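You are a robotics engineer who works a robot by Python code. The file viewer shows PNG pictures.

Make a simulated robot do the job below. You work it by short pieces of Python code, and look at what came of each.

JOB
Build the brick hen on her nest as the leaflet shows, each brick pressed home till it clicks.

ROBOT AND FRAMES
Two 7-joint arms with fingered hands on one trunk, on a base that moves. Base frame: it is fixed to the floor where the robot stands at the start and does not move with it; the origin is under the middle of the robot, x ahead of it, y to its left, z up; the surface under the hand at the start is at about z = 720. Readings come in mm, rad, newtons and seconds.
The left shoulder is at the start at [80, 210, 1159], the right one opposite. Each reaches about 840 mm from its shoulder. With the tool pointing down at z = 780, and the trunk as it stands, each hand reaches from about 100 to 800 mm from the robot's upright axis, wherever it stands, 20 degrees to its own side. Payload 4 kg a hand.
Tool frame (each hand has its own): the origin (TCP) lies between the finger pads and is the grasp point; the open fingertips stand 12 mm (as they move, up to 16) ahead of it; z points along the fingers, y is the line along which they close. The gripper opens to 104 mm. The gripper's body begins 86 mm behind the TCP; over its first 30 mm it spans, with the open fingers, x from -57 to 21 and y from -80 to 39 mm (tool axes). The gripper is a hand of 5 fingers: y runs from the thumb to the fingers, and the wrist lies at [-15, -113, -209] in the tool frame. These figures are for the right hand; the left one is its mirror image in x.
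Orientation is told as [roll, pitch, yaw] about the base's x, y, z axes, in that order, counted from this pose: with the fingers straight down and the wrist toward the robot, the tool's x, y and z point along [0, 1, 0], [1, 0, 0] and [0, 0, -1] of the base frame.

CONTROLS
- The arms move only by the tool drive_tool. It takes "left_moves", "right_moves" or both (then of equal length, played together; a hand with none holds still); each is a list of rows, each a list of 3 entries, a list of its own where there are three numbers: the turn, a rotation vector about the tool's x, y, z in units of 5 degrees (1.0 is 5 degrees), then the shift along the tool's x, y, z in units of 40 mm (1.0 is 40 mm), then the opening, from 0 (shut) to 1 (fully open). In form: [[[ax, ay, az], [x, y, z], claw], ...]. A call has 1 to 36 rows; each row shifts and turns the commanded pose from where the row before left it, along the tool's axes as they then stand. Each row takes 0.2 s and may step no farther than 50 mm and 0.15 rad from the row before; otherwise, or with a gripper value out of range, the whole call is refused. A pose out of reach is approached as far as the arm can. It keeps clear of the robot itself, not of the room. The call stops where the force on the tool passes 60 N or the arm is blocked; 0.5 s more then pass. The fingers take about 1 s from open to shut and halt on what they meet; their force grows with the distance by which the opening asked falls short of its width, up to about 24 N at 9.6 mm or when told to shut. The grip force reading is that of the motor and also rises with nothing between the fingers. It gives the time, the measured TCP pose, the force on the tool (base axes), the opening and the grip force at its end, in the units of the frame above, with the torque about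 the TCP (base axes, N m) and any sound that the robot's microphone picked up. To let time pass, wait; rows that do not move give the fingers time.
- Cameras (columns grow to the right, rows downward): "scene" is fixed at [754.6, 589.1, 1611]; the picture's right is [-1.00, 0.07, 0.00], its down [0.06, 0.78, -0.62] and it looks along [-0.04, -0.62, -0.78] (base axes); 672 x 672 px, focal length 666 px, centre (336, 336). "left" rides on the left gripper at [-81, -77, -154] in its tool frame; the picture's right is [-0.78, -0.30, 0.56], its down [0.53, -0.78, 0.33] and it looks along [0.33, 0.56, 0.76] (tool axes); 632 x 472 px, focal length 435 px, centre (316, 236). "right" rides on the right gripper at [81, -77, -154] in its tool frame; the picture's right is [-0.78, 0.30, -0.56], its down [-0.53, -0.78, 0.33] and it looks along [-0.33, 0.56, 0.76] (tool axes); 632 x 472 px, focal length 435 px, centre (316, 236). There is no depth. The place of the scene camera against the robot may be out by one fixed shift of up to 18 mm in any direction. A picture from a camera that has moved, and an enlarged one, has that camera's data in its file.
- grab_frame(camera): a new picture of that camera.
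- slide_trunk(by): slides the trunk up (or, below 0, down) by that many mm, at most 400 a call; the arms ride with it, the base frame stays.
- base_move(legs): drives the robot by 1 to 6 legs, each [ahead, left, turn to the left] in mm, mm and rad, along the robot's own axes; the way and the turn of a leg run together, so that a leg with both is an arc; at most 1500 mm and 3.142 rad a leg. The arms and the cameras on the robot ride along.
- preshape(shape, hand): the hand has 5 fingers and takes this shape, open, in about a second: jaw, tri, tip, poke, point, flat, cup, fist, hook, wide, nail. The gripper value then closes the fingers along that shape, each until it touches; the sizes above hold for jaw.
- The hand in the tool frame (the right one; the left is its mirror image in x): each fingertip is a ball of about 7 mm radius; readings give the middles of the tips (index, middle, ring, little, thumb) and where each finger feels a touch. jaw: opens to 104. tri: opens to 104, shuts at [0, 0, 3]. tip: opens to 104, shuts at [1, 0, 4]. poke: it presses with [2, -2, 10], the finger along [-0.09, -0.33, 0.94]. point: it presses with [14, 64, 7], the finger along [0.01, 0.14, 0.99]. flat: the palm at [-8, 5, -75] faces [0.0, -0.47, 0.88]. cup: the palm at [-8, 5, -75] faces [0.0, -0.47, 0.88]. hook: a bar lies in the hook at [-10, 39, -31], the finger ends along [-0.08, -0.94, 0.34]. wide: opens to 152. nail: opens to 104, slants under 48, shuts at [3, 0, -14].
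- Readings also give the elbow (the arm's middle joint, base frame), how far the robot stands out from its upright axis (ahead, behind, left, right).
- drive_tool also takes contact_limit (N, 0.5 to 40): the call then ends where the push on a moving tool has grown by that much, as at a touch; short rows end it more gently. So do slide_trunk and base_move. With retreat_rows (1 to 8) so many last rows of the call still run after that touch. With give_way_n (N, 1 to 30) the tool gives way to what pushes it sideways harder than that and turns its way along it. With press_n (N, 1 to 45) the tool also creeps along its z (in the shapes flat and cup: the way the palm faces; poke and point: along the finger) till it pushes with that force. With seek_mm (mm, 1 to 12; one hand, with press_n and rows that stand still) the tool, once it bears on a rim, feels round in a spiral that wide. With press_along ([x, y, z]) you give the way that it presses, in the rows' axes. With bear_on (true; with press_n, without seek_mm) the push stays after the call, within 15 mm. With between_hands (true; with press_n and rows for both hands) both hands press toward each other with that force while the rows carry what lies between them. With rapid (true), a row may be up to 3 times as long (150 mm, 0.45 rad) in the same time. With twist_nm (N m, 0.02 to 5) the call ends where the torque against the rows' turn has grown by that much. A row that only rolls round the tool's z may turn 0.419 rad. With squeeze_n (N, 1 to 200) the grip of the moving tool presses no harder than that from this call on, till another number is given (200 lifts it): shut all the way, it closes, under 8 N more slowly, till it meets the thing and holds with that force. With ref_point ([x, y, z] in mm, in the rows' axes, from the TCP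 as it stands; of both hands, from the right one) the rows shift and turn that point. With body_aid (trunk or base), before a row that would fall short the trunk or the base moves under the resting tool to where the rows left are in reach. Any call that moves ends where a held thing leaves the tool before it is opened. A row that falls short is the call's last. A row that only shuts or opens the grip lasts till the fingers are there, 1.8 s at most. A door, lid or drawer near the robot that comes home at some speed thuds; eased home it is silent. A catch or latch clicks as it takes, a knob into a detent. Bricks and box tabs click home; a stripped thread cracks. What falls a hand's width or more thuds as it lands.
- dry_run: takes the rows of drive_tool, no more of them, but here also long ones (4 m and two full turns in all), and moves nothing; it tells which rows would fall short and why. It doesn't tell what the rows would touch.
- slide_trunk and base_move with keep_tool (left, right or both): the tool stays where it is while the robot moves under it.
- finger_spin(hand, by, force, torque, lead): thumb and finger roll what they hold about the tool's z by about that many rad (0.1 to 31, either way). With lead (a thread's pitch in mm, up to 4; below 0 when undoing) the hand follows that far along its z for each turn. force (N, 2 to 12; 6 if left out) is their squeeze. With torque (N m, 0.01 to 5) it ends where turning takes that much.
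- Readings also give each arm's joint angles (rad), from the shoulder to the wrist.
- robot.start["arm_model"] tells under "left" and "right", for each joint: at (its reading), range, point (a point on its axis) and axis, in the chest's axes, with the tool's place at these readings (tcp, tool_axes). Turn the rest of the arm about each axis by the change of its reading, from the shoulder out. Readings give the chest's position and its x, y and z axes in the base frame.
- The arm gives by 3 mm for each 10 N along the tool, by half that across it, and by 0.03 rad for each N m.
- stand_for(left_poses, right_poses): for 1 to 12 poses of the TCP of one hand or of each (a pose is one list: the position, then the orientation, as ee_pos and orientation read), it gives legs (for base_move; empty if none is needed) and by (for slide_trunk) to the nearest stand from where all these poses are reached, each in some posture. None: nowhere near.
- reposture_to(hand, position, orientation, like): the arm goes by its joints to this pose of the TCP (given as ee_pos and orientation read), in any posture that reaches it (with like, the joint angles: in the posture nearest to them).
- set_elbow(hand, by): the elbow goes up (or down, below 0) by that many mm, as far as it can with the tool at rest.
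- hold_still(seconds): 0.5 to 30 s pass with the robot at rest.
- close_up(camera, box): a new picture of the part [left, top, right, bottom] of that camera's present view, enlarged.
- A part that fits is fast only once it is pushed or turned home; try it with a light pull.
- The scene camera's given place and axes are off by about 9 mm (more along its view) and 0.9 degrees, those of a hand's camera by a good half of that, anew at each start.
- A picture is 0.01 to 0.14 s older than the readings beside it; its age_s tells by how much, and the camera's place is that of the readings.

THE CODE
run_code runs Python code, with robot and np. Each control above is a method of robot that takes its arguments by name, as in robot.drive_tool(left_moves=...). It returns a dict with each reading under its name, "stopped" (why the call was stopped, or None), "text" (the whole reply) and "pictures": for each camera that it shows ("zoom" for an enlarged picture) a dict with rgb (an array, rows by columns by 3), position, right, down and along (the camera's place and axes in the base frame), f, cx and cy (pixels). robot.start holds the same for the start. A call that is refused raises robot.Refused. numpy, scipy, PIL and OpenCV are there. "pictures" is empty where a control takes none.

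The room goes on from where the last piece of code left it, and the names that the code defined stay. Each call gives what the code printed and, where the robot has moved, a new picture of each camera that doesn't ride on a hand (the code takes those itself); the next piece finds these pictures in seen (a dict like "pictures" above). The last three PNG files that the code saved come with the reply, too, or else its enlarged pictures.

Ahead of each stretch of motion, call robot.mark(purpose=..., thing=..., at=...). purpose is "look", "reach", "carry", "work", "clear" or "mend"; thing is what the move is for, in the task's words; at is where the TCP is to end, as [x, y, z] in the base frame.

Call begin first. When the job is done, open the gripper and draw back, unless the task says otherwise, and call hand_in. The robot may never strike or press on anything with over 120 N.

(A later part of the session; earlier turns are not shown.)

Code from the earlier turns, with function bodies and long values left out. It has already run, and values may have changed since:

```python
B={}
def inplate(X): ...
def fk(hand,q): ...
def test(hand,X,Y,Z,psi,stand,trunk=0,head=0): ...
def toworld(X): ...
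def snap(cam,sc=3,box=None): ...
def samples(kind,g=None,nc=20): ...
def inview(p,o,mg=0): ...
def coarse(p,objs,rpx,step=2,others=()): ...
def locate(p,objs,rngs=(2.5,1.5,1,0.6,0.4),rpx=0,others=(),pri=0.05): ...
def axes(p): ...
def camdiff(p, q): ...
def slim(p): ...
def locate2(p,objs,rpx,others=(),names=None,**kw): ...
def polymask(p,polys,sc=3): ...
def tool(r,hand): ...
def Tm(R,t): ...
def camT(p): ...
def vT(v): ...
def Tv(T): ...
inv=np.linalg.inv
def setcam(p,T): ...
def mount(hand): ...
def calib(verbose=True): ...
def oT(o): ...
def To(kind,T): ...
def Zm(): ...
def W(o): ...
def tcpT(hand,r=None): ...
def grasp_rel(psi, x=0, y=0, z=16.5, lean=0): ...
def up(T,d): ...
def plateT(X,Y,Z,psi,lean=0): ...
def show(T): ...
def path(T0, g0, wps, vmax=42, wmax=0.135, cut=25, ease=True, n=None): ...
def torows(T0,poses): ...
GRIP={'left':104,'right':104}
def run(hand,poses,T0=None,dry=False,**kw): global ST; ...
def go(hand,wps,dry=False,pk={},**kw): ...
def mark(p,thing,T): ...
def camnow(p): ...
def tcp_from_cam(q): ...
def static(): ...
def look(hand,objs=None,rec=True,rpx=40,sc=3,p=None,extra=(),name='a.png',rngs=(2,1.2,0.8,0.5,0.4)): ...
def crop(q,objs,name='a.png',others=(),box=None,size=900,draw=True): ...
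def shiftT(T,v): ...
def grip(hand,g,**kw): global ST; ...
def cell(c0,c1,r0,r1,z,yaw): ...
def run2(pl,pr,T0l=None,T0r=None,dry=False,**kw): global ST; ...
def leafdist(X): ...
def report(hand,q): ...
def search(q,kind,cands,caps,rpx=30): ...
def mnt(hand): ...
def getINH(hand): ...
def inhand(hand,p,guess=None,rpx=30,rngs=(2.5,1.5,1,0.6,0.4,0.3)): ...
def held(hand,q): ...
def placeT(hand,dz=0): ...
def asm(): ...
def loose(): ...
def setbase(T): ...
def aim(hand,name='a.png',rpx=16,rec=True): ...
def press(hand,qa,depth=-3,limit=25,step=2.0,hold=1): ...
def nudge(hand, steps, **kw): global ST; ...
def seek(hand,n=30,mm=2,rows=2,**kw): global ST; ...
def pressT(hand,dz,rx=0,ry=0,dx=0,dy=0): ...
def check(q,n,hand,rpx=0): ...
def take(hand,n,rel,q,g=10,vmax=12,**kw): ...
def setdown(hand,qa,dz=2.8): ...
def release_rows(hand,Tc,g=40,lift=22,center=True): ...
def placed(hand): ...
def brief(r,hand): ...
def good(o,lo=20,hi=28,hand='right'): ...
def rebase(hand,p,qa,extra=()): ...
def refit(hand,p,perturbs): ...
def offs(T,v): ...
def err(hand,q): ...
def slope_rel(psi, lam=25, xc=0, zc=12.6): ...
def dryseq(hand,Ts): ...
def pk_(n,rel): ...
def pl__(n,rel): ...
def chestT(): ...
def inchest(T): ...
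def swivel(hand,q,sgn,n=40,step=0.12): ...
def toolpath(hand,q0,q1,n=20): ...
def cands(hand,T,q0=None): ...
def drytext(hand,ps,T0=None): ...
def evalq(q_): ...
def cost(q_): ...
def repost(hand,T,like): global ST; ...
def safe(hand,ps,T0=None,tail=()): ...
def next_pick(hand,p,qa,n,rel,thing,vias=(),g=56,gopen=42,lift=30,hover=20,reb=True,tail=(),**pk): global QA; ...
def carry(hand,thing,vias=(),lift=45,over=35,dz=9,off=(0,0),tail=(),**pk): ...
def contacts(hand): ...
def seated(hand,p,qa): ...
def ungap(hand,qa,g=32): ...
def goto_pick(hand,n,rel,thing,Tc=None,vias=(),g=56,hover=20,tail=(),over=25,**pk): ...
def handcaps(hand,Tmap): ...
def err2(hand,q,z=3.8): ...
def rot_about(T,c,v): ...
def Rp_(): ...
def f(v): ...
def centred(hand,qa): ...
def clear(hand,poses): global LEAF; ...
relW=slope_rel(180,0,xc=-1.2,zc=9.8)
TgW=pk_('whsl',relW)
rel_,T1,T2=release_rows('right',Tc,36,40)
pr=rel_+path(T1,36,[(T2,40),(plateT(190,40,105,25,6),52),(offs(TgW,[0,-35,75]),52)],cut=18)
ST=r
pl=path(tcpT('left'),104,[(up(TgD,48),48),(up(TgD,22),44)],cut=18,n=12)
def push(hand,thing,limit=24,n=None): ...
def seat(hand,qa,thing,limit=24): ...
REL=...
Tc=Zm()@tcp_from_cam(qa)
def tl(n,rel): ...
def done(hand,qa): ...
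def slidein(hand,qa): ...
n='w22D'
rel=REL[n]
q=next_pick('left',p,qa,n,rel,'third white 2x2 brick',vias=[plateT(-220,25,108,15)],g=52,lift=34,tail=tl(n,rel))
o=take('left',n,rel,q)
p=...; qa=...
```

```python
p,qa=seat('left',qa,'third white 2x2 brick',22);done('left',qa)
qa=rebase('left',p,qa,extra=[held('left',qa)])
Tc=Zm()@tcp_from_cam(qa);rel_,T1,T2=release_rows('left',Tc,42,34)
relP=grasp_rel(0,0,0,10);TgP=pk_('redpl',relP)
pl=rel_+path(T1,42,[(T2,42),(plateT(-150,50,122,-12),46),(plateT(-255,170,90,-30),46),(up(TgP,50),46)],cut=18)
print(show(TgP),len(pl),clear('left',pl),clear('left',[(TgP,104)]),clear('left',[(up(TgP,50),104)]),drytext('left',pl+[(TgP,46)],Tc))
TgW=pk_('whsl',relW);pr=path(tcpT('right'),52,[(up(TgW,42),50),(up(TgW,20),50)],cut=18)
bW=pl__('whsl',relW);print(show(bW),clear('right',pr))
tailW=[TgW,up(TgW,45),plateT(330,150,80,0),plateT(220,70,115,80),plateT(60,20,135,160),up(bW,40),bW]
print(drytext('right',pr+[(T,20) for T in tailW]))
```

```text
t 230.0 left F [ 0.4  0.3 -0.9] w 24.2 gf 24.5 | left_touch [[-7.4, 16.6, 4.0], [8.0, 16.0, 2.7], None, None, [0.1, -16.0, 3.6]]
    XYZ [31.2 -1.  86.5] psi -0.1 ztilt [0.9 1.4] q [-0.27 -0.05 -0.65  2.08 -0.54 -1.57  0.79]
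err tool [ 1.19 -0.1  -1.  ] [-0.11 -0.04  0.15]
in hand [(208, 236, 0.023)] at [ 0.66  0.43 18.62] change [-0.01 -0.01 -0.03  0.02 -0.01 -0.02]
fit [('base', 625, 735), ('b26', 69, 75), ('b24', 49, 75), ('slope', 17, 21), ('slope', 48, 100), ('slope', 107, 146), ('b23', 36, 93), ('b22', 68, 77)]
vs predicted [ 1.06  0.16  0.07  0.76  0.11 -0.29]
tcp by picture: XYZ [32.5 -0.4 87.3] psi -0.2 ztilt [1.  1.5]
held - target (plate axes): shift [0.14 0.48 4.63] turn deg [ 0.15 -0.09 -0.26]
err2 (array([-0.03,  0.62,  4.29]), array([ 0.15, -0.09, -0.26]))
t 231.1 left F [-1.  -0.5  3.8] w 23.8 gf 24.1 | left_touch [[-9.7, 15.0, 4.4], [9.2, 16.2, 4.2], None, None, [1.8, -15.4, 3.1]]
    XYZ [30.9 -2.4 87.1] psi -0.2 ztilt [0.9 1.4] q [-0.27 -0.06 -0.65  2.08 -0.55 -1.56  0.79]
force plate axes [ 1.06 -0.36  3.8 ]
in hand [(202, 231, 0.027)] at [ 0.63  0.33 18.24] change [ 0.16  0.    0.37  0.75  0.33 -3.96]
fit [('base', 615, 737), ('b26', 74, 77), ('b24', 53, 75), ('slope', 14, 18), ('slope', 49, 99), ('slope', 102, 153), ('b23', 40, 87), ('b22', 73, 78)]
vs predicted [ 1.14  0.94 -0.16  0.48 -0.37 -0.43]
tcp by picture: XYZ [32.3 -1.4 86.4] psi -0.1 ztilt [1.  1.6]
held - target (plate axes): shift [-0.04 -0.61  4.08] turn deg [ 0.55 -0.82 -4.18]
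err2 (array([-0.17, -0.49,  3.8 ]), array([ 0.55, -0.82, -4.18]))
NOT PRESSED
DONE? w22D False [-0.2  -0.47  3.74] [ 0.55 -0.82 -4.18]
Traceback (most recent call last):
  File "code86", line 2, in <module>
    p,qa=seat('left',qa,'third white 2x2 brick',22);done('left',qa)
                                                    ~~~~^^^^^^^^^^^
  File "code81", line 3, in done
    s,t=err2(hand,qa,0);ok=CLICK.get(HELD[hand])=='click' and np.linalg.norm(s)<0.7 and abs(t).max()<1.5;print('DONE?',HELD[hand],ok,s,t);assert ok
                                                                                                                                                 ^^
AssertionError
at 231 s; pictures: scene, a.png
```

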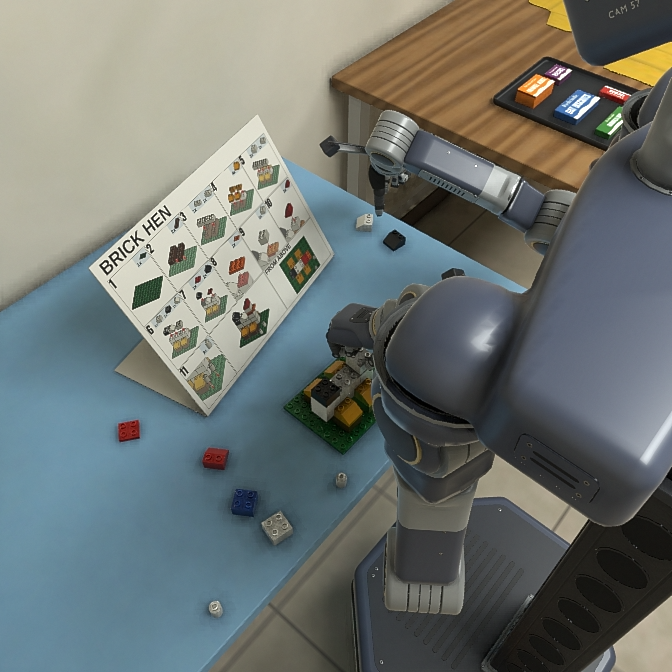

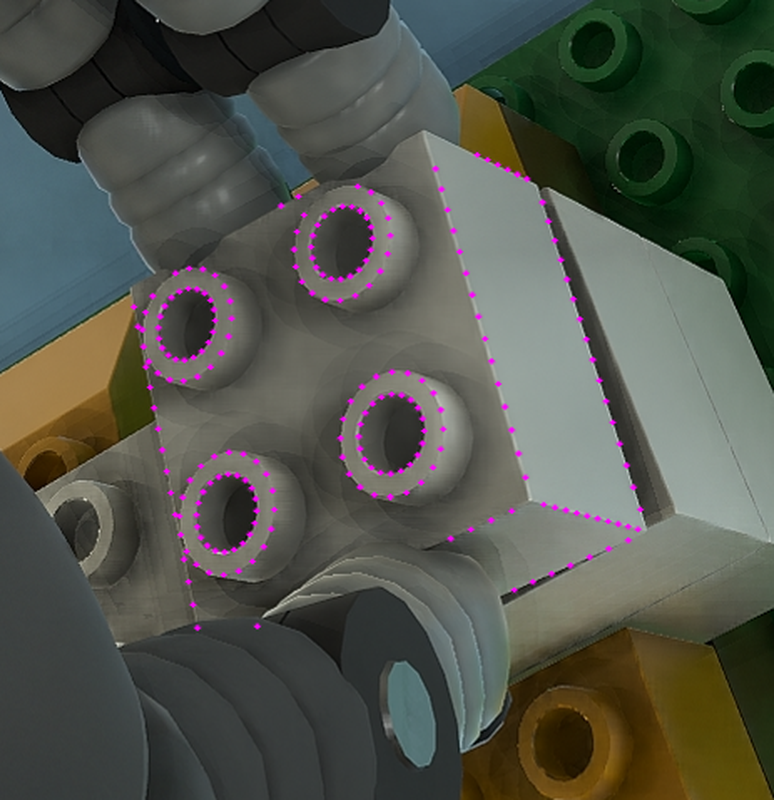

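```python
def realign(hand,qa):
    s,t=err2(hand,qa,4.1);F=max(0,ST[hand+'_ft_force'][2]);u=(F-0.8)/2.2;g=GRIP[hand]
    Tc=Zm()@tcp_from_cam(qa);c=(Tc@getINH(hand))[:3,3];ps=[(up(Tc,u),g)]
    for a,dz in ((0.5,0),(1,-0.3),(1,-1.0)): ps.append((offs(rot_about(Tc,c,-t*a*[0.5,0.5,1]),[-s[0]*a,-s[1]*a,u+dz]),g))
    run(hand,ps,T0=Tc);p,qa=aim(hand);print('err2',err2(hand,qa));return p,qa
p,qa=realign('left',qa)
if centred('left',qa): p,qa=push('left','third white 2x2 brick',22)
done('left',qa)
```

```text
t 232.3 left F [0.  1.2 2. ] w 23.8 gf 24.2 | left_touch [[-8.4, 15.6, 3.0], [9.0, 15.3, 4.4], None, None, [0.7, -16.7, 3.5]]
    XYZ [32.2 -0.1 87.1] psi 4.2 ztilt [0.4 1.1] q [-0.29 -0.02 -0.68  2.05 -0.56 -1.64  0.88]
err tool [ 0.3   0.62 -0.31] [ 0.26  0.06 -0.12]
in hand [(202, 233, 0.023)] at [ 0.41  0.12 18.4 ] change [ 0.17  0.26 -0.15 -0.27 -0.13  2.68]
fit [('base', 645, 708), ('b26', 70, 76), ('b24', 52, 73), ('slope', 24, 28), ('slope', 50, 99), ('slope', 87, 117), ('b23', 51, 125), ('b22', 72, 74)]
vs predicted [ 1.13 -1.29 -0.22 -0.22 -0.86 -1.09]
tcp by picture: XYZ [32.6 -0.  86.6] psi 4.4 ztilt [0.4 1.2]
held - target (plate axes): shift [0.29 0.42 4.15] turn deg [-0.03 -0.15  3.05]
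err2 (array([0.12, 0.55, 3.81]), array([-0.03, -0.15,  3.05]))
DONE? w22D False [0.12 0.55 3.81] [-0.03 -0.15  3.05]
Traceback (most recent call last):
  File "code87", line 9, in <module>
    done('left',qa)
    ~~~~^^^^^^^^^^^
  File "code81", line 3, in done
    s,t=err2(hand,qa,0);ok=CLICK.get(HELD[hand])=='click' and np.linalg.norm(s)<0.7 and abs(t).max()<1.5;print('DONE?',HELD[hand],ok,s,t);assert ok
                                                                                                                                                 ^^
AssertionError
at 232 s; pictures: scene, a.png
```

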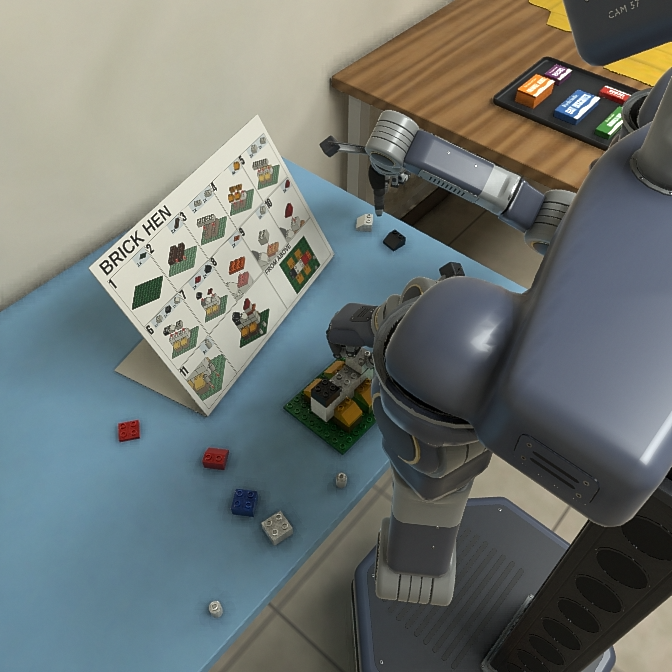

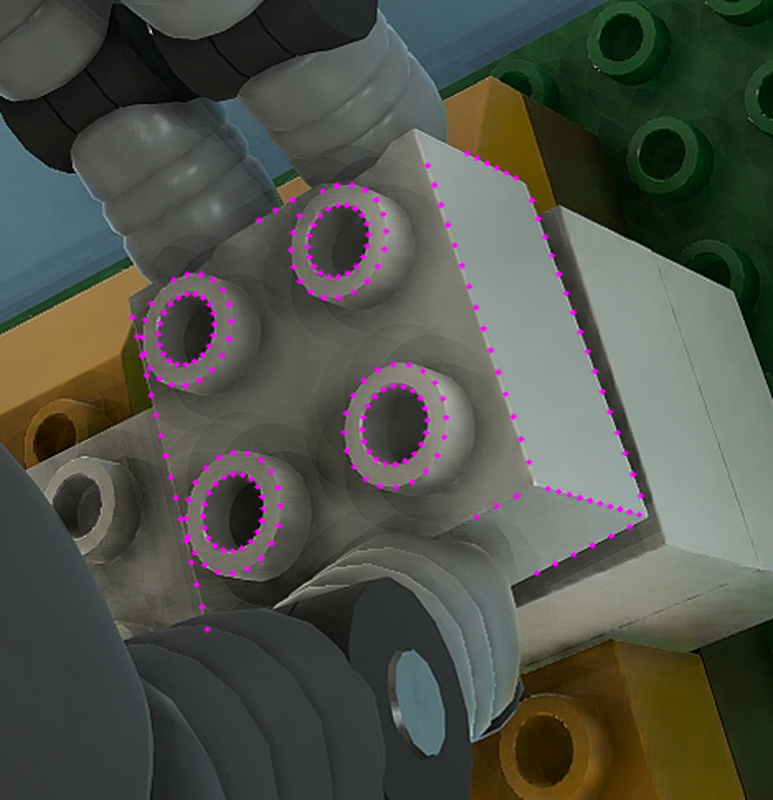

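```python
def realign(hand,qa,k_=0.85):
    s,t=err2(hand,qa,4.1);F=max(0,ST[hand+'_ft_force'][2]);u=(F-1.6)/2.2;g=GRIP[hand]
    Tc=Zm()@tcp_from_cam(qa);c=(Tc@getINH(hand))[:3,3];ps=[]
    for a,dz in ((0.4,0),(0.8,-0.2),(1,-0.6)): ps.append((offs(rot_about(Tc,c,-t*a*[0.5,0.5,k_]),[-s[0]*a,-s[1]*a,u+dz]),g))
    run(hand,ps,T0=Tc);p,qa=aim(hand);print('err2',err2(hand,qa));return p,qa
p,qa=realign('left',qa)
if centred('left',qa): p,qa=push('left','third white 2x2 brick',22)
done('left',qa)
```

```text
t 233.2 left F [-0.6 -0.2  2.7] w 23.8 gf 24.0 | left_touch [[-9.1, 14.7, 4.0], [9.1, 14.8, 2.9], None, None, [-0.4, -16.1, 3.2]]
    XYZ [31.4 -0.6 86.8] psi 1.5 ztilt [0.1 1.3] q [-0.28 -0.03 -0.67  2.06 -0.55 -1.6   0.83]
err tool [ 0.92 -0.06 -0.58] [-0.12  0.27  0.3 ]
in hand [(207, 235, 0.027)] at [-0.03 -0.01 18.42] change [0.1  0.44 0.01 0.04 0.3  0.98]
fit [('base', 648, 733), ('b26', 71, 77), ('b24', 49, 73), ('slope', 23, 25), ('slope', 48, 100), ('slope', 91, 129), ('b23', 42, 116), ('b22', 73, 74)]
vs predicted [ 0.66 -0.34 -0.23  1.04 -0.48  0.38]
tcp by picture: XYZ [32.  -0.5 86.1] psi 1.4 ztilt [0.1 1.3]
held - target (plate axes): shift [ 0.1  -0.11  3.67] turn deg [0.4  0.16 1.  ]
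err2 (array([ 0.17, -0.16,  3.8 ]), array([0.4 , 0.16, 1.  ]))
t 235.1 left F [ 0.6 -1.1  4.7] w 24.5 gf 23.9 STOP: stopped in row 7 (left hand): the force on the tool changed by as much as was asked; the commanded pose now li | left_touch [[-9.1, 14.4, 4.4], [9.6, 15.5, 3.1], None, None, [-0.1, -15.3, 2.9]] | heard click
    XYZ [31.7  1.2 81.1] psi 1.4 ztilt [0.4 1.7] q [-0.28 -0.05 -0.66  2.05 -0.56 -1.57  0.83]
force plate axes [0.36 1.2  4.7 ]
in hand [(203, 233, 0.024)] at [ 0.51 -0.1  17.95] change [ 0.09 -0.56  0.45 -0.19 -0.74 -0.29]
fit [('base', 627, 718), ('b26', 66, 73), ('b24', 46, 72), ('slope', 57, 104), ('slope', 91, 126), ('b23', 42, 106), ('b22', 59, 63)]
vs predicted [-0.21  1.26 -0.98  0.55  0.68  1.54]
tcp by picture: XYZ [32.3 -0.4 81.8] psi 1.0 ztilt [0.4 1.7]
held - target (plate axes): shift [-0.09  0.06 -0.19] turn deg [0.14 0.14 0.35]
DONE? w22D True [ 0.   -0.01  0.  ] [0.14 0.14 0.35]
at 235 s; pictures: scene, a.png
```

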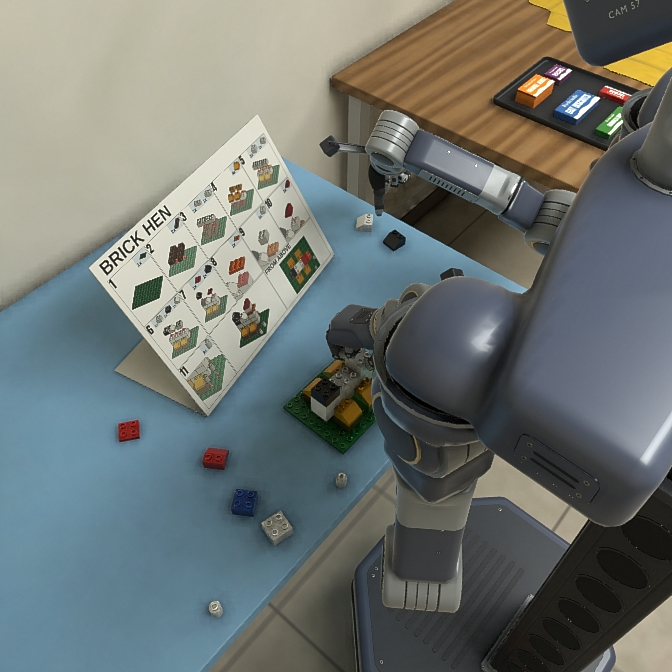

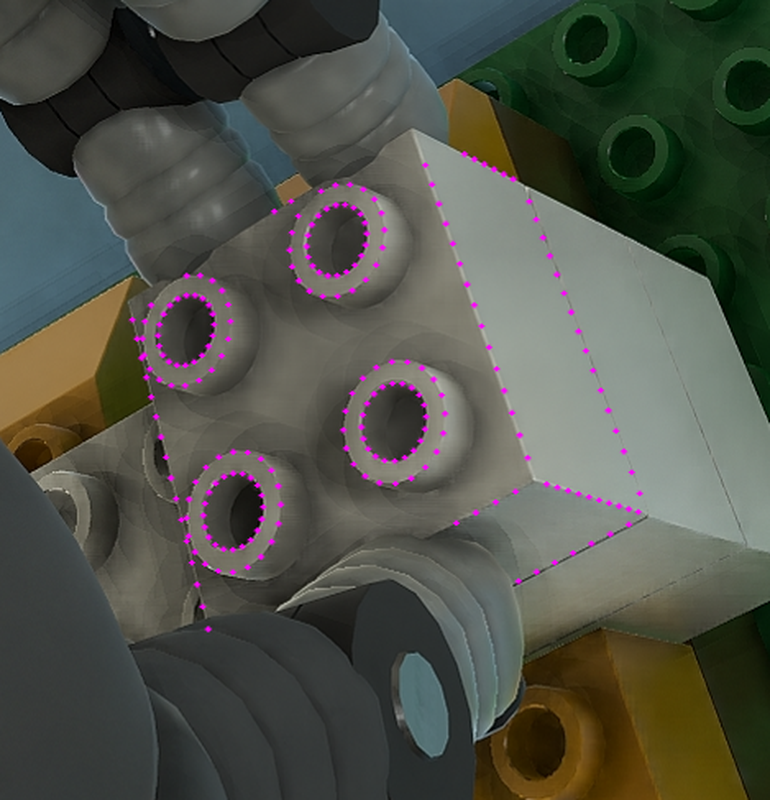

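```python
def seat(hand,qa,thing,limit=24):
    mark('carry',thing,placeT(hand))
    setdown(hand,qa);p,qa=aim(hand);print('err2',err2(hand,qa))
    for i in range(2):
        s,t=err2(hand,qa)
        if not centred(hand,qa) and np.hypot(*s[:2])<2.2 and abs(t[:2]).max()<2.5 and abs(t[2])<5 and s[2]<4.9: p,qa=realign(hand,qa,0.7)
    if centred(hand,qa): p,qa=push(hand,thing,limit)
    else: print('NOT PRESSED')
    return p,qa
def centred(hand,qa):
    s,t=err2(hand,qa);return np.hypot(*s[:2])<0.68 and s[2]<4.45 and abs(t).max()<2.0
qa=rebase('left',p,qa,extra=[held('left',qa)])
Tc=Zm()@tcp_from_cam(qa);rel_,T1,T2=release_rows('left',Tc,42,34)
relP=grasp_rel(0,0,0,10);TgP=pk_('redpl',relP)
pl=rel_+path(T1,42,[(T2,42),(plateT(-150,50,122,-12),46),(plateT(-260,160,90,-30),46),(up(TgP,50),46)],cut=18)
print(show(TgP),len(pl),clear('left',pl),clear('left',[(TgP,104)]),clear('left',[(up(TgP,50),104)]),drytext('left',pl+[(TgP,46)],Tc))
TgW=pk_('whsl',relW);pr=path(tcpT('right'),52,[(up(TgW,42),50),(up(TgW,20),50)],cut=18)
bW=pl__('whsl',relW);print(show(bW),clear('right',pr))
tailW=[TgW,up(TgW,45),plateT(330,150,80,0),plateT(220,70,115,80),plateT(60,20,135,160),up(bW,40),bW]
run2(pl,pr+[pr[-1]]*(len(pl)-len(pr))+[(T,20) for T in tailW],T0l=Tc,dry=True)
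```

```text
fit [('p22', 29, 243), ('slope', 15, 59)]
vs predicted [ 0.63 -0.87 -1.02  2.03 -1.61  0.44]
tcp by picture: XYZ [33.5  2.1 83. ] psi 1.2 ztilt [0.2 2.3]
plate moved False [ 0.26  1.16 -0.37  0.08 -0.04  0.33]
XYZ [-270.6  214.1   10. ] psi -35.9 ztilt [ 0. -0.] 16 30 60 47 every row is in reach
XYZ [-17.2   0.   77.7] psi 180.0 ztilt [-0. -0.] 42
23 every row is in reach
left fingertips at the last pose, as now bent (base frame): [[1041.0, 19.0, 772.0], [1059.0, 21.0, 773.0], [1071.0, 47.0, 842.0], [1082.0, 51.0, 847.0], [1043.0, 60.0, 774.0]]
right fingertips at the last pose, as now bent (base frame): [[689.0, 22.0, 792.0], [700.0, 34.0, 792.0], [741.0, 18.0, 851.0], [750.0, 26.0, 857.0], [743.0, -19.0, 793.0]]
at 235 s; pictures: scene
```

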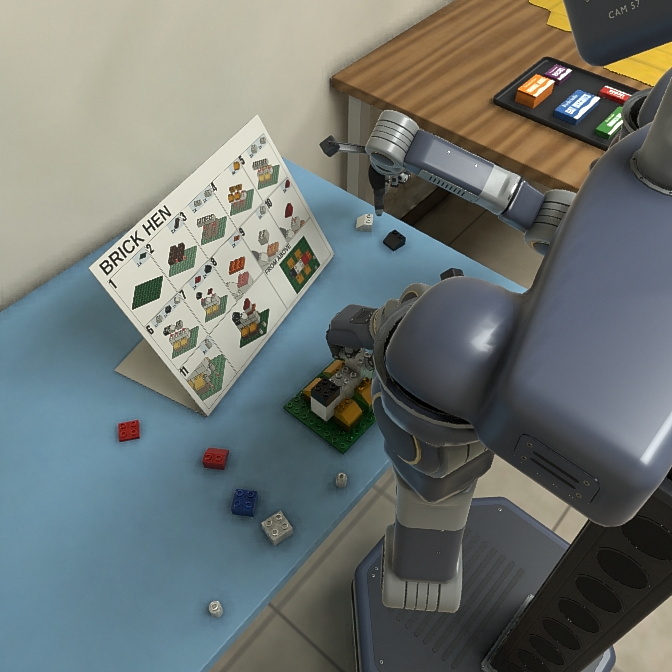

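```python
pl=rel_+path(T1,42,[(T2,42),(plateT(-175,35,120,-12),46),(plateT(-280,160,88,-31),46),(up(TgP,50),46)],cut=18)
print(clear('left',pl));safe('left',pl,Tc,[TgP])
pr=path(tcpT('right'),52,[(up(TgW,42),50),(up(TgW,20),50)],cut=18,n=10)
placed('left');mark('reach','white slope (the left hand lets go and clears the hen)',TgW)
r=run2(pl,pr,T0l=Tc);assert not r['stopped']
p,q=look('right',objs=loose());crop(q,[B['whsl']],others=handcaps('right',tcp_from_cam(q)),size=500)
o=take('right','whsl',relW,q);contacts('right')
```

```text
47
t 240.4 left F [-0.4  0.7 -0.3] w 45.1 gf 0.1
    XYZ [-271.8  211.7   57.3] psi -35.7 ztilt [-0.2 -0.4] q [ 0.36  0.54  0.12  1.3   0.5  -1.52 -1.04]
err tool [-0.43 -2.7   2.71] [ 0.46 -0.13 -0.22]
t 240.4 right F [ 0.4 -0.3 -0.3] w 50.8 gf 0.0
    XYZ [341.8 242.   32.4] psi -54.7 ztilt [ 0.1 -0.5] q [ 0.58  0.67 -0.97  1.25 -0.07 -1.47  1.27]
err tool [ 0.63 -1.72  1.32] [ 0.23 -0.47  0.05]
fit [('slope', 202, 214)]
vs predicted [ 1.01 -0.27  0.46 -0.22 -0.16  0.21]
tcp by picture: XYZ [342.7 241.8  31.6] psi -54.7 ztilt [ 0.2 -0.4]
t 241.4 right F [-0.2  0.8 -0.5] w 50.8 gf 0.0
    XYZ [343.6 241.5  13.3] psi -54.7 ztilt [-0.2 -0. ] q [ 0.58  0.65 -0.97  1.21 -0.09 -1.41  1.29]
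err tool [-0.91 -0.56  0.4 ] [0.22 0.1  0.06]
t 242.7 right F [-0.3 -0.5  0.1] w 23.2 gf 23.8 | right_mean force [0.2, -0.34, 0.13] | right_touch [[8.3, 14.8, 4.7], [-9.4, 15.3, 4.2], None, None, [-0.5, -17.3, 3.0]]
    XYZ [343.6 241.5  13.5] psi -54.7 ztilt [-0.2 -0. ] q [ 0.58  0.65 -0.97  1.21 -0.09 -1.41  1.29]
in hand [(150, 170, 0.036)] at [ 0.75 -1.11 13.11] change [-0.45  1.11  0.59 -0.01  1.46 -1.18]
tilt on table [ 1.48 -0.35]
tips in brick [[7.7, -19.4, 8.9], [-9.0, -20.2, 9.2], [-1.5, 21.1, 10.7]]
at 243 s; pictures: scene, a.png, b.png
```

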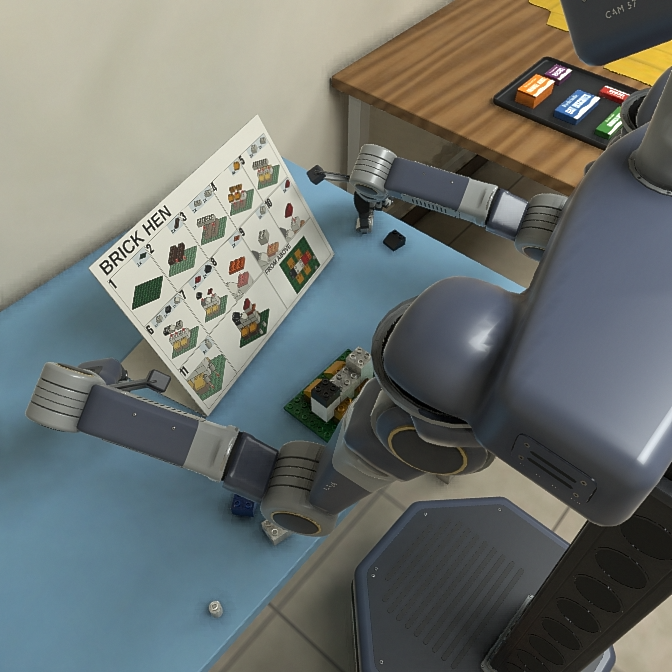

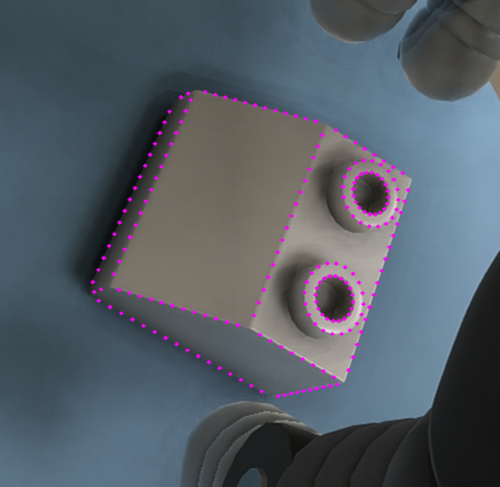

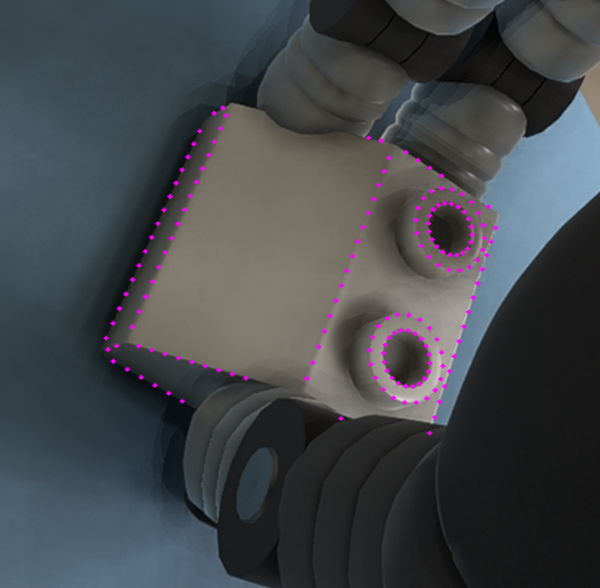

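```python
p,qa=carry('right','white slope onto the hen\'s back',vias=[plateT(320,160,85,-5),plateT(210,75,118,80),plateT(60,15,128,160)],lift=35,over=38,dz=10,off=(4,0),wmax=0.135)
contacts('right')
```

```text
rows 34 leaflet 43 XYZ [-13.1  -1.1  87.1] psi -178.8 ztilt [1.5 0. ]
t 250.0 right F [-1.1  0.4 -0.4] w 22.9 gf 23.9 | right_touch [[8.5, 14.6, 4.4], [-9.5, 14.7, 4.1], None, None, [-0.9, -16.5, 2.9]]
    XYZ [-13.4  -0.6  84.7] psi -178.9 ztilt [1.8 0.4] q [-0.07  1.11 -1.42  1.14  1.68 -1.77 -1.92]
err tool [-0.37 -0.53  2.48] [0.39 0.39 0.14]
in hand [(139, 166, 0.05)] at [ 0.22 -1.2  13.41] change [-0.52  0.1  -0.34  0.19 -0.93  1.51]
fit [('base', 811, 955), ('b26', 81, 87), ('b26', 84, 92), ('b23', 4, 16), ('b24', 57, 107), ('slope', 169, 214), ('slope', 135, 190), ('slope', 43, 48), ('b23', 107, 132), ('b22', 59, 94), ('b22', 14, 57), ('b22', 236, 286)]
vs predicted [-2.16  1.74 -1.48  0.01 -0.56 -0.55]
tcp by picture: XYZ [-12.1   1.4  85.7] psi -178.8 ztilt [1.8 0.5]
held - target (plate axes): shift [4.5  2.74 8.28] turn deg [ 0.65 -1.24  1.53]
tips in brick [[7.9, -19.6, 9.1], [-8.8, -20.0, 9.7], [-1.1, 20.6, 11.1]]
at 250 s; pictures: scene, a.png
```

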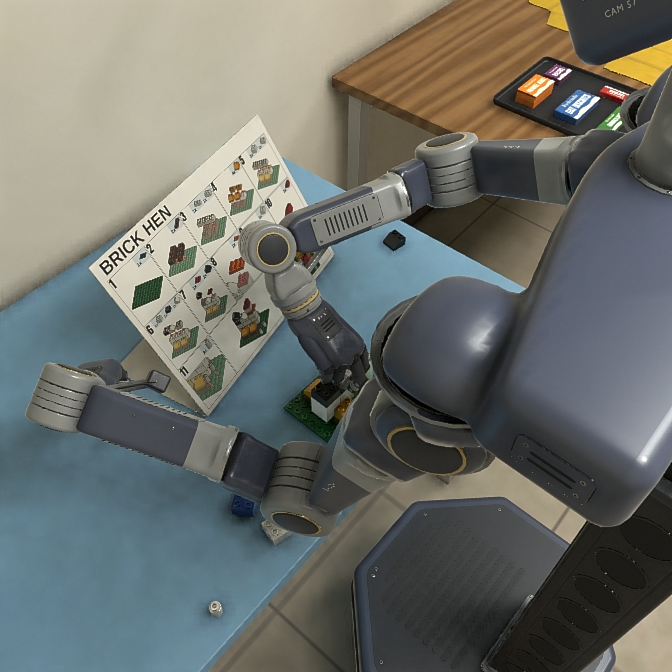

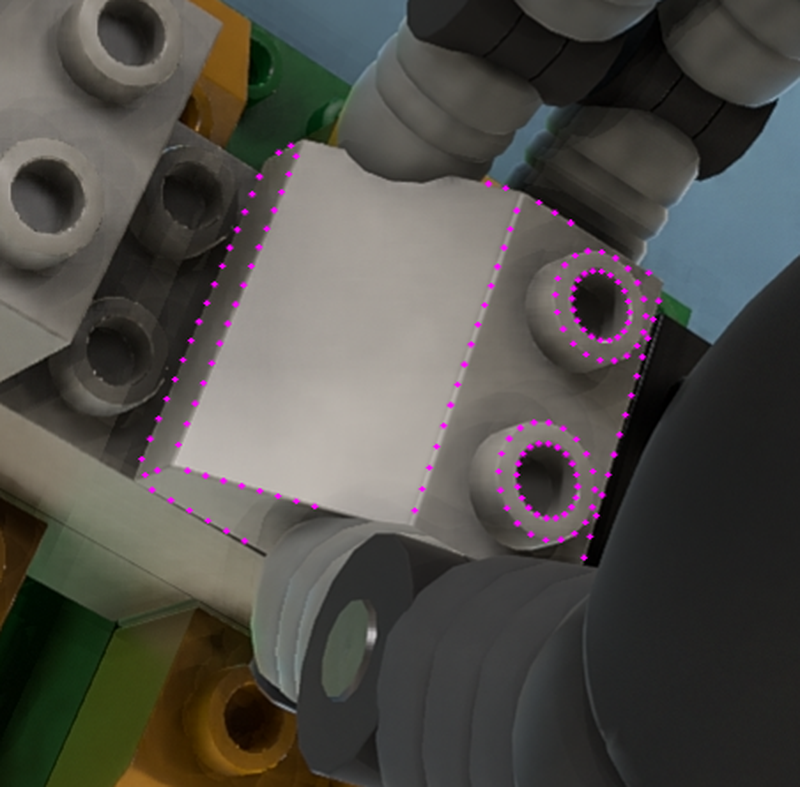

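```python
p,qa=seat('right',qa,'white slope',22);done('right',qa)
```

```text
t 251.5 right F [-0.2  0.   1.3] w 22.9 gf 24.1 | right_touch [[7.6, 15.7, 4.0], [-9.2, 15.1, 4.1], None, None, [-0.1, -17.3, 2.7]]
    XYZ [-17.2  -3.5  82.1] psi 179.8 ztilt [ 0.5 -0.2] q [-0.07  1.09 -1.41  1.14  1.67 -1.76 -1.92]
err tool [-0.78  2.32 -1.79] [-0.04 -0.   -0.12]
in hand [(128, 167, 0.054)] at [ 0.41 -1.38 13.08] change [ 0.2   0.18  0.35  0.13  0.08 -0.28]
fit [('base', 797, 932), ('b26', 87, 87), ('b26', 90, 102), ('b23', 4, 17), ('b24', 62, 107), ('slope', 172, 214), ('slope', 158, 192), ('slope', 38, 45), ('b23', 118, 132), ('b22', 64, 94), ('b22', 19, 71), ('b22', 231, 286)]
vs predicted [-1.58  1.08 -1.5   0.3  -0.63 -0.61]
tcp by picture: XYZ [-16.4  -1.   81. ] psi 179.9 ztilt [ 0.6 -0.3]
held - target (plate axes): shift [0.19 0.28 3.84] turn deg [ 0.05 -0.01 -0.07]
err2 (array([0.17, 0.26, 3.8 ]), array([ 0.05, -0.01, -0.07]))
t 253.2 right F [-0.8 -1.   4.7] w 23.3 gf 24.1 STOP: stopped in row 6 (right hand): the force on the tool changed by as much as was asked; the commanded pose now l | right_touch [[8.2, 14.0, 3.1], [-8.5, 14.0, 4.3], None, None, [-0.1, -17.5, 3.3]] | heard click
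    XYZ [-18.3  -3.   77.7] psi 179.9 ztilt [ 0.5 -0.3] q [-0.07  1.08 -1.41  1.12  1.66 -1.76 -1.93]
force plate axes [1.27 0.13 4.7 ]
in hand [(142, 171, 0.054)] at [ 0.71 -1.31 13.16] change [ 0.28 -0.08 -0.07  0.   -0.17 -0.84]
fit [('base', 760, 908), ('b26', 87, 87), ('b26', 88, 100), ('b24', 58, 107), ('slope', 178, 214), ('slope', 135, 170), ('slope', 36, 43), ('b23', 115, 126), ('b22', 70, 94), ('b22', 28, 85), ('b22', 245, 286)]
vs predicted [-0.55  1.76 -0.8   1.5  -1.03 -2.19]
tcp by picture: XYZ [-16.9  -1.4  77. ] psi -179.5 ztilt [ 0.5 -0.2]
held - target (plate axes): shift [-0.07 -0.12 -0.17] turn deg [ 0.12 -0.06 -0.33]
DONE? whsl True [ 0.   -0.05  0.  ] [ 0.12 -0.06 -0.33]
at 253 s; pictures: scene, a.png
```

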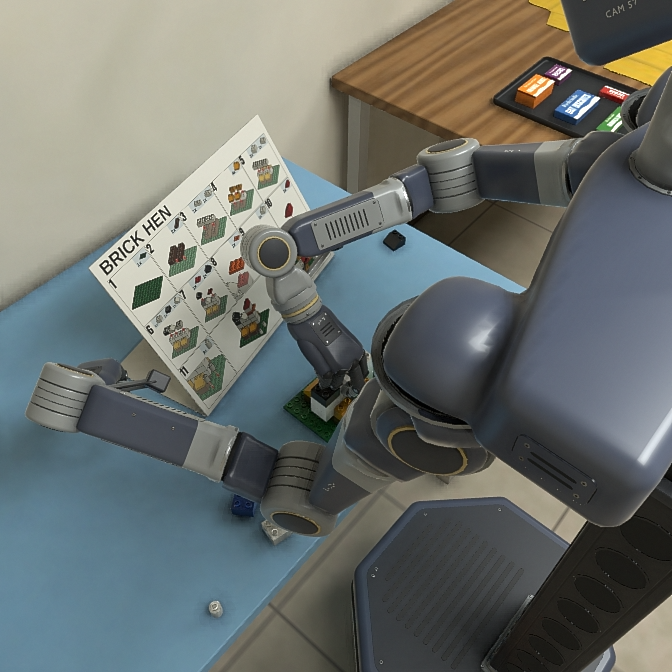

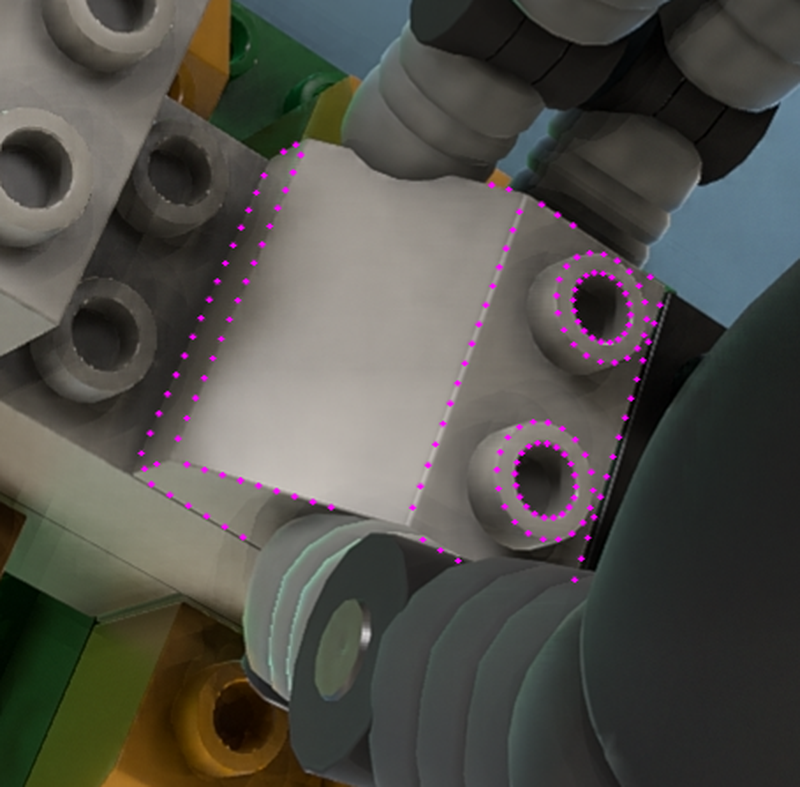

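```python
qa=rebase('right',p,qa,extra=[held('right',qa)])
Tc=Zm()@tcp_from_cam(qa);rel_,T1,T2=release_rows('right',Tc,42,42)
for lam,zc in ((0,9.8),(10,11),(18,12.2),(25,13.4)):
    rel=slope_rel(0,lam,xc=-1.2 if lam<5 else -0.5,zc=zc);Tg=pk_('blsl',rel);b_=pl__('blsl',rel)
    ps=rel_+path(T1,42,[(T2,42),(plateT(170,70,115,175,-lam/2),50),(up(Tg,45),50),(up(Tg,20),50)],cut=18)
    print(lam,show(Tg),clear('right',ps+[(Tg,50)]),drytext('right',ps+[(T,30) for T in [Tg,up(Tg,50),plateT(150,60,135,85,-lam),up(b_,30),b_]],Tc)[:260])
```

```text
fit [('b22', 9, 108), ('egg', 24, 94), ('egg', 29, 93)]
vs predicted [ 4.61 -5.84 -0.39 -2.5  -9.35 -3.79]
tcp by picture: XYZ [-14.2  -5.2  78.9] psi -179.2 ztilt [1.3 1.4]
plate moved False [-0.51 -1.45  0.31 -0.01  0.   -0.54]
0 XYZ [341.5 170.8  13.7] psi 171.3 ztilt [ 0. -0.] 85 every row is in reach
10 XYZ [340.2 171.   14.8] psi 171.3 ztilt [ 9.8 -1.5] 49 every row is in reach
18 XYZ [339.6 171.1  15.9] psi 171.3 ztilt [17.5 -2.7] 22 every row is in reach
25 XYZ [339.2 171.2  16.9] psi 171.3 ztilt [23.9 -3.7] -1 every row is in reach
at 253 s; pictures: scene
```

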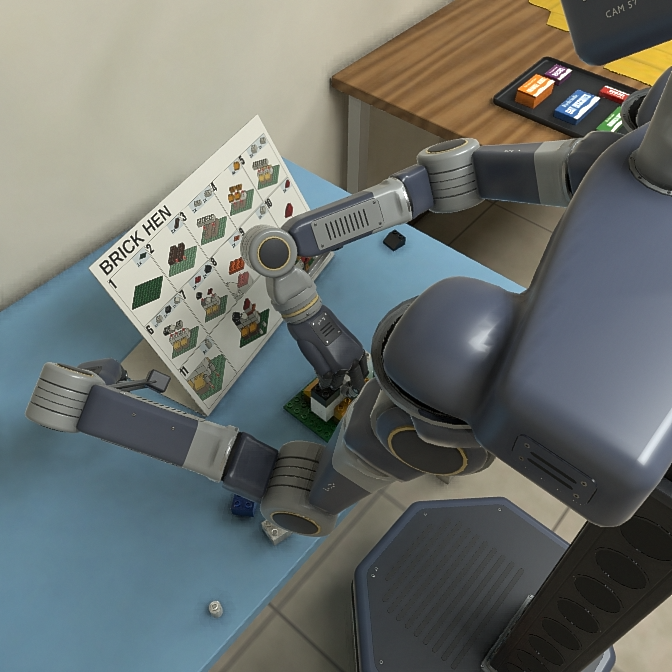

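```python
print('left elbow',inplate((inv(Zm())@np.r_[ST['left_elbow'],1])[:3]))
n='blsl';rel=slope_rel(0,5,xc=-1.0,zc=10.4)
q=next_pick('right',p,qa,n,rel,'black slope',vias=[plateT(170,70,115,175,-3)],g=50,lift=42,reb=False,tail=[up(pk_(n,rel),50),plateT(150,60,135,85,-5),up(pl__(n,rel),30),pl__(n,rel)])
o=take('right',n,rel,q);contacts('right');good(o,19,29)
p,qa=carry('right','black slope onto the tail',vias=[plateT(170,75,125,95,-5),plateT(10,8,135,15,-5)],lift=40,over=28,dz=9)
```

```text
left elbow [-217.7  -125.37  175.63]
rows 17 leaflet 74 XYZ [341.  170.9  14.3] psi 171.3 ztilt [ 4.9 -0.8]
t 259.4 right F [-0.1 -1.   0.1] w 48.4 gf 0.0
    XYZ [340.2 167.7  35.1] psi 171.2 ztilt [ 5.  -0.9] q [ 0.38  1.27 -1.83  0.46  1.76 -1.83 -2.86]
err tool [-0.18  3.31 -0.84] [-0.13  0.11  0.1 ]
fit [('p23', 261, 350), ('slope', 169, 205)]
vs predicted [-0.95 -1.22 -0.37 -0.72  0.93 -0.51]
tcp by picture: XYZ [341.1 168.   34.6] psi 171.0 ztilt [ 4.8 -0.7]
t 260.5 right F [ 0.2 -0.2  2.4] w 48.7 gf 0.0 | right_touch [None, [-13.4, 30.9, 12.6], None, None, None]
    XYZ [339.7 172.9  13.5] psi 171.2 ztilt [ 4.9 -1. ] q [ 0.29  1.22 -1.82  0.29  1.74 -1.81 -2.94]
err tool [-1.66 -1.8   0.64] [-0.24 -0.    0.1 ]
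t 261.8 right F [-1.  -0.6  2.6] w 24.7 gf 24.0 | right_mean force [-0.47, 0.69, 3.19] | right_touch [[8.9, 15.4, 3.2], [-9.4, 16.4, 2.8], None, None, [-0.8, -15.8, 3.0]]
    XYZ [339.8 171.7  12.3] psi 171.2 ztilt [ 5. -1.] q [ 0.3   1.22 -1.82  0.3   1.74 -1.81 -2.94]
in hand [(156, 178, 0.048)] at [-2.19  0.34 12.16] change [0.46 0.34 1.98 0.07 0.16 1.82]
tilt on table [ 0.4  -0.06]
tips in brick [[-9.9, 19.3, 8.7], [8.2, 19.7, 8.7], [-2.4, -22.4, 9.0]]
rows 26 leaflet 71 XYZ [-49.2  -0.3 104.5] psi -1.8 ztilt [-4.8  0.1]
t 268.1 right F [ 0.4 -0.1  0.4] w 23.8 gf 23.8 | right_touch [[8.3, 15.5, 3.9], [-7.7, 16.3, 3.2], None, None, [-0.1, -16.5, 2.7]]
    XYZ [-47.6  -0.8 103.6] psi -1.5 ztilt [-5.   0.1] q [-0.04  0.79 -1.53  1.86  0.14 -1.84  1.68]
err tool [-1.64 -0.42  0.86] [ 0.02  0.14 -0.29]
in hand [(160, 174, 0.041)] at [-1.7  -0.38 11.94] change [-0.49 -0.68  0.27 -1.09  0.29  0.2 ]
fit [('base', 534, 663), ('b26', 44, 61), ('b26', 90, 99), ('b23', 39, 78), ('slope', 5, 49), ('slope', 138, 197), ('slope', 50, 50), ('b22', 71, 79), ('b22', 59, 69), ('slope', 30, 65)]
vs predicted [ 0.91 -0.36  0.53  0.41  0.67 -0.24]
tcp by picture: XYZ [-46.8  -0.9 103.2] psi -1.6 ztilt [-4.7  0.2]
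held - target (plate axes): shift [ 1.87 -1.25  7.94] turn deg [-0.91  0.16  0.46]
at 268 s; pictures: scene, b.png, a.png
```

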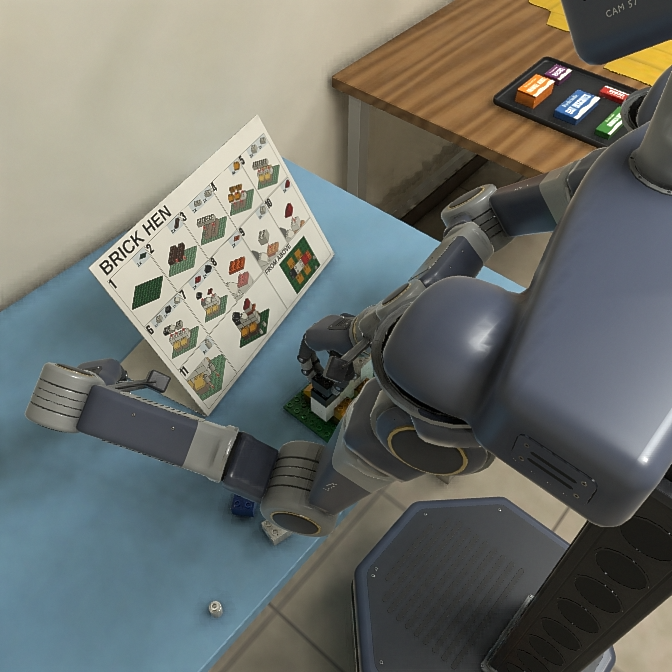

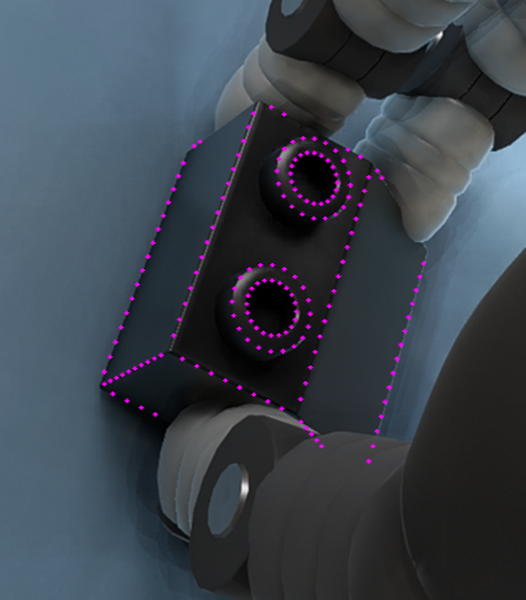

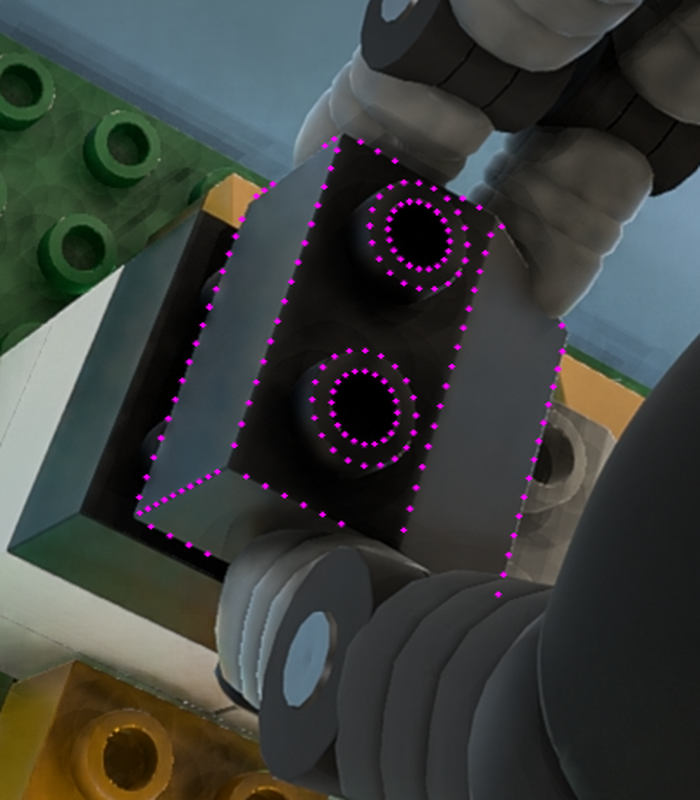

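```python
p,qa=seat('right',qa,'black slope',22);done('right',qa)
```

```text
t 269.2 right F [0.1 0.5 0.5] w 23.8 gf 23.8 | right_touch [[8.5, 14.5, 3.8], [-8.8, 15.9, 2.9], None, None, [0.3, -16.1, 3.5]]
    XYZ [-50.1  -1.7  99.8] psi -2.0 ztilt [-4.8  0.9] q [-0.05  0.79 -1.55  1.85  0.13 -1.83  1.71]
err tool [ 1.44 -1.87 -1.59] [ 0.3   0.27 -0.  ]
in hand [(154, 177, 0.042)] at [-1.51 -0.86 11.2 ] change [-0.14 -0.5   0.73 -0.35 -0.27 -0.18]
fit [('base', 510, 641), ('b26', 31, 47), ('b26', 83, 101), ('b23', 40, 77), ('slope', 5, 40), ('slope', 140, 192), ('slope', 41, 41), ('b22', 65, 77), ('b22', 49, 64), ('slope', 41, 74)]
vs predicted [ 0.39  0.26  2.17 -0.33  0.98  0.29]
tcp by picture: XYZ [-49.   -0.1  99. ] psi -2.2 ztilt [-4.6  1. ]
held - target (plate axes): shift [-0.4  -0.81  4.49] turn deg [-0.61 -0.21 -0.35]
err2 (array([-0.12, -0.5 ,  3.8 ]), array([-0.61, -0.21, -0.35]))
t 271.0 right F [0.6 0.  4.8] w 24.7 gf 24.2 STOP: stopped in row 7 (right hand): the force on the tool changed by as much as was asked; the commanded pose now l | right_touch [[8.5, 15.0, 3.2], [-7.8, 16.4, 3.2], None, None, [-0.3, -16.3, 2.3]] | heard click
    XYZ [-50.2  -0.3  95.5] psi -2.1 ztilt [-5.   1.1] q [-0.04  0.78 -1.56  1.84  0.12 -1.82  1.7 ]
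force plate axes [-0.42  0.43  4.8 ]
in hand [(162, 177, 0.025)] at [-1.71 -1.11 10.95] change [ 0.2  -0.24  0.22  0.01 -0.24 -0.01]
fit [('base', 511, 641), ('b26', 29, 42), ('b26', 83, 99), ('b23', 37, 75), ('slope', 3, 46), ('slope', 124, 181), ('slope', 32, 33), ('b22', 64, 75), ('b22', 34, 44), ('slope', 44, 82)]
vs predicted [ 0.32 -0.72  2.28 -0.05  0.68  0.63]
tcp by picture: XYZ [-48.8   0.4  94.8] psi -2.1 ztilt [-4.9  1.2]
held - target (plate axes): shift [-0.08 -0.5   0.52] turn deg [-0.36 -0.14 -0.3 ]
DONE? blsl True [ 0.13 -0.26  0.  ] [-0.36 -0.14 -0.3 ]
at 271 s; pictures: scene, a.png
```

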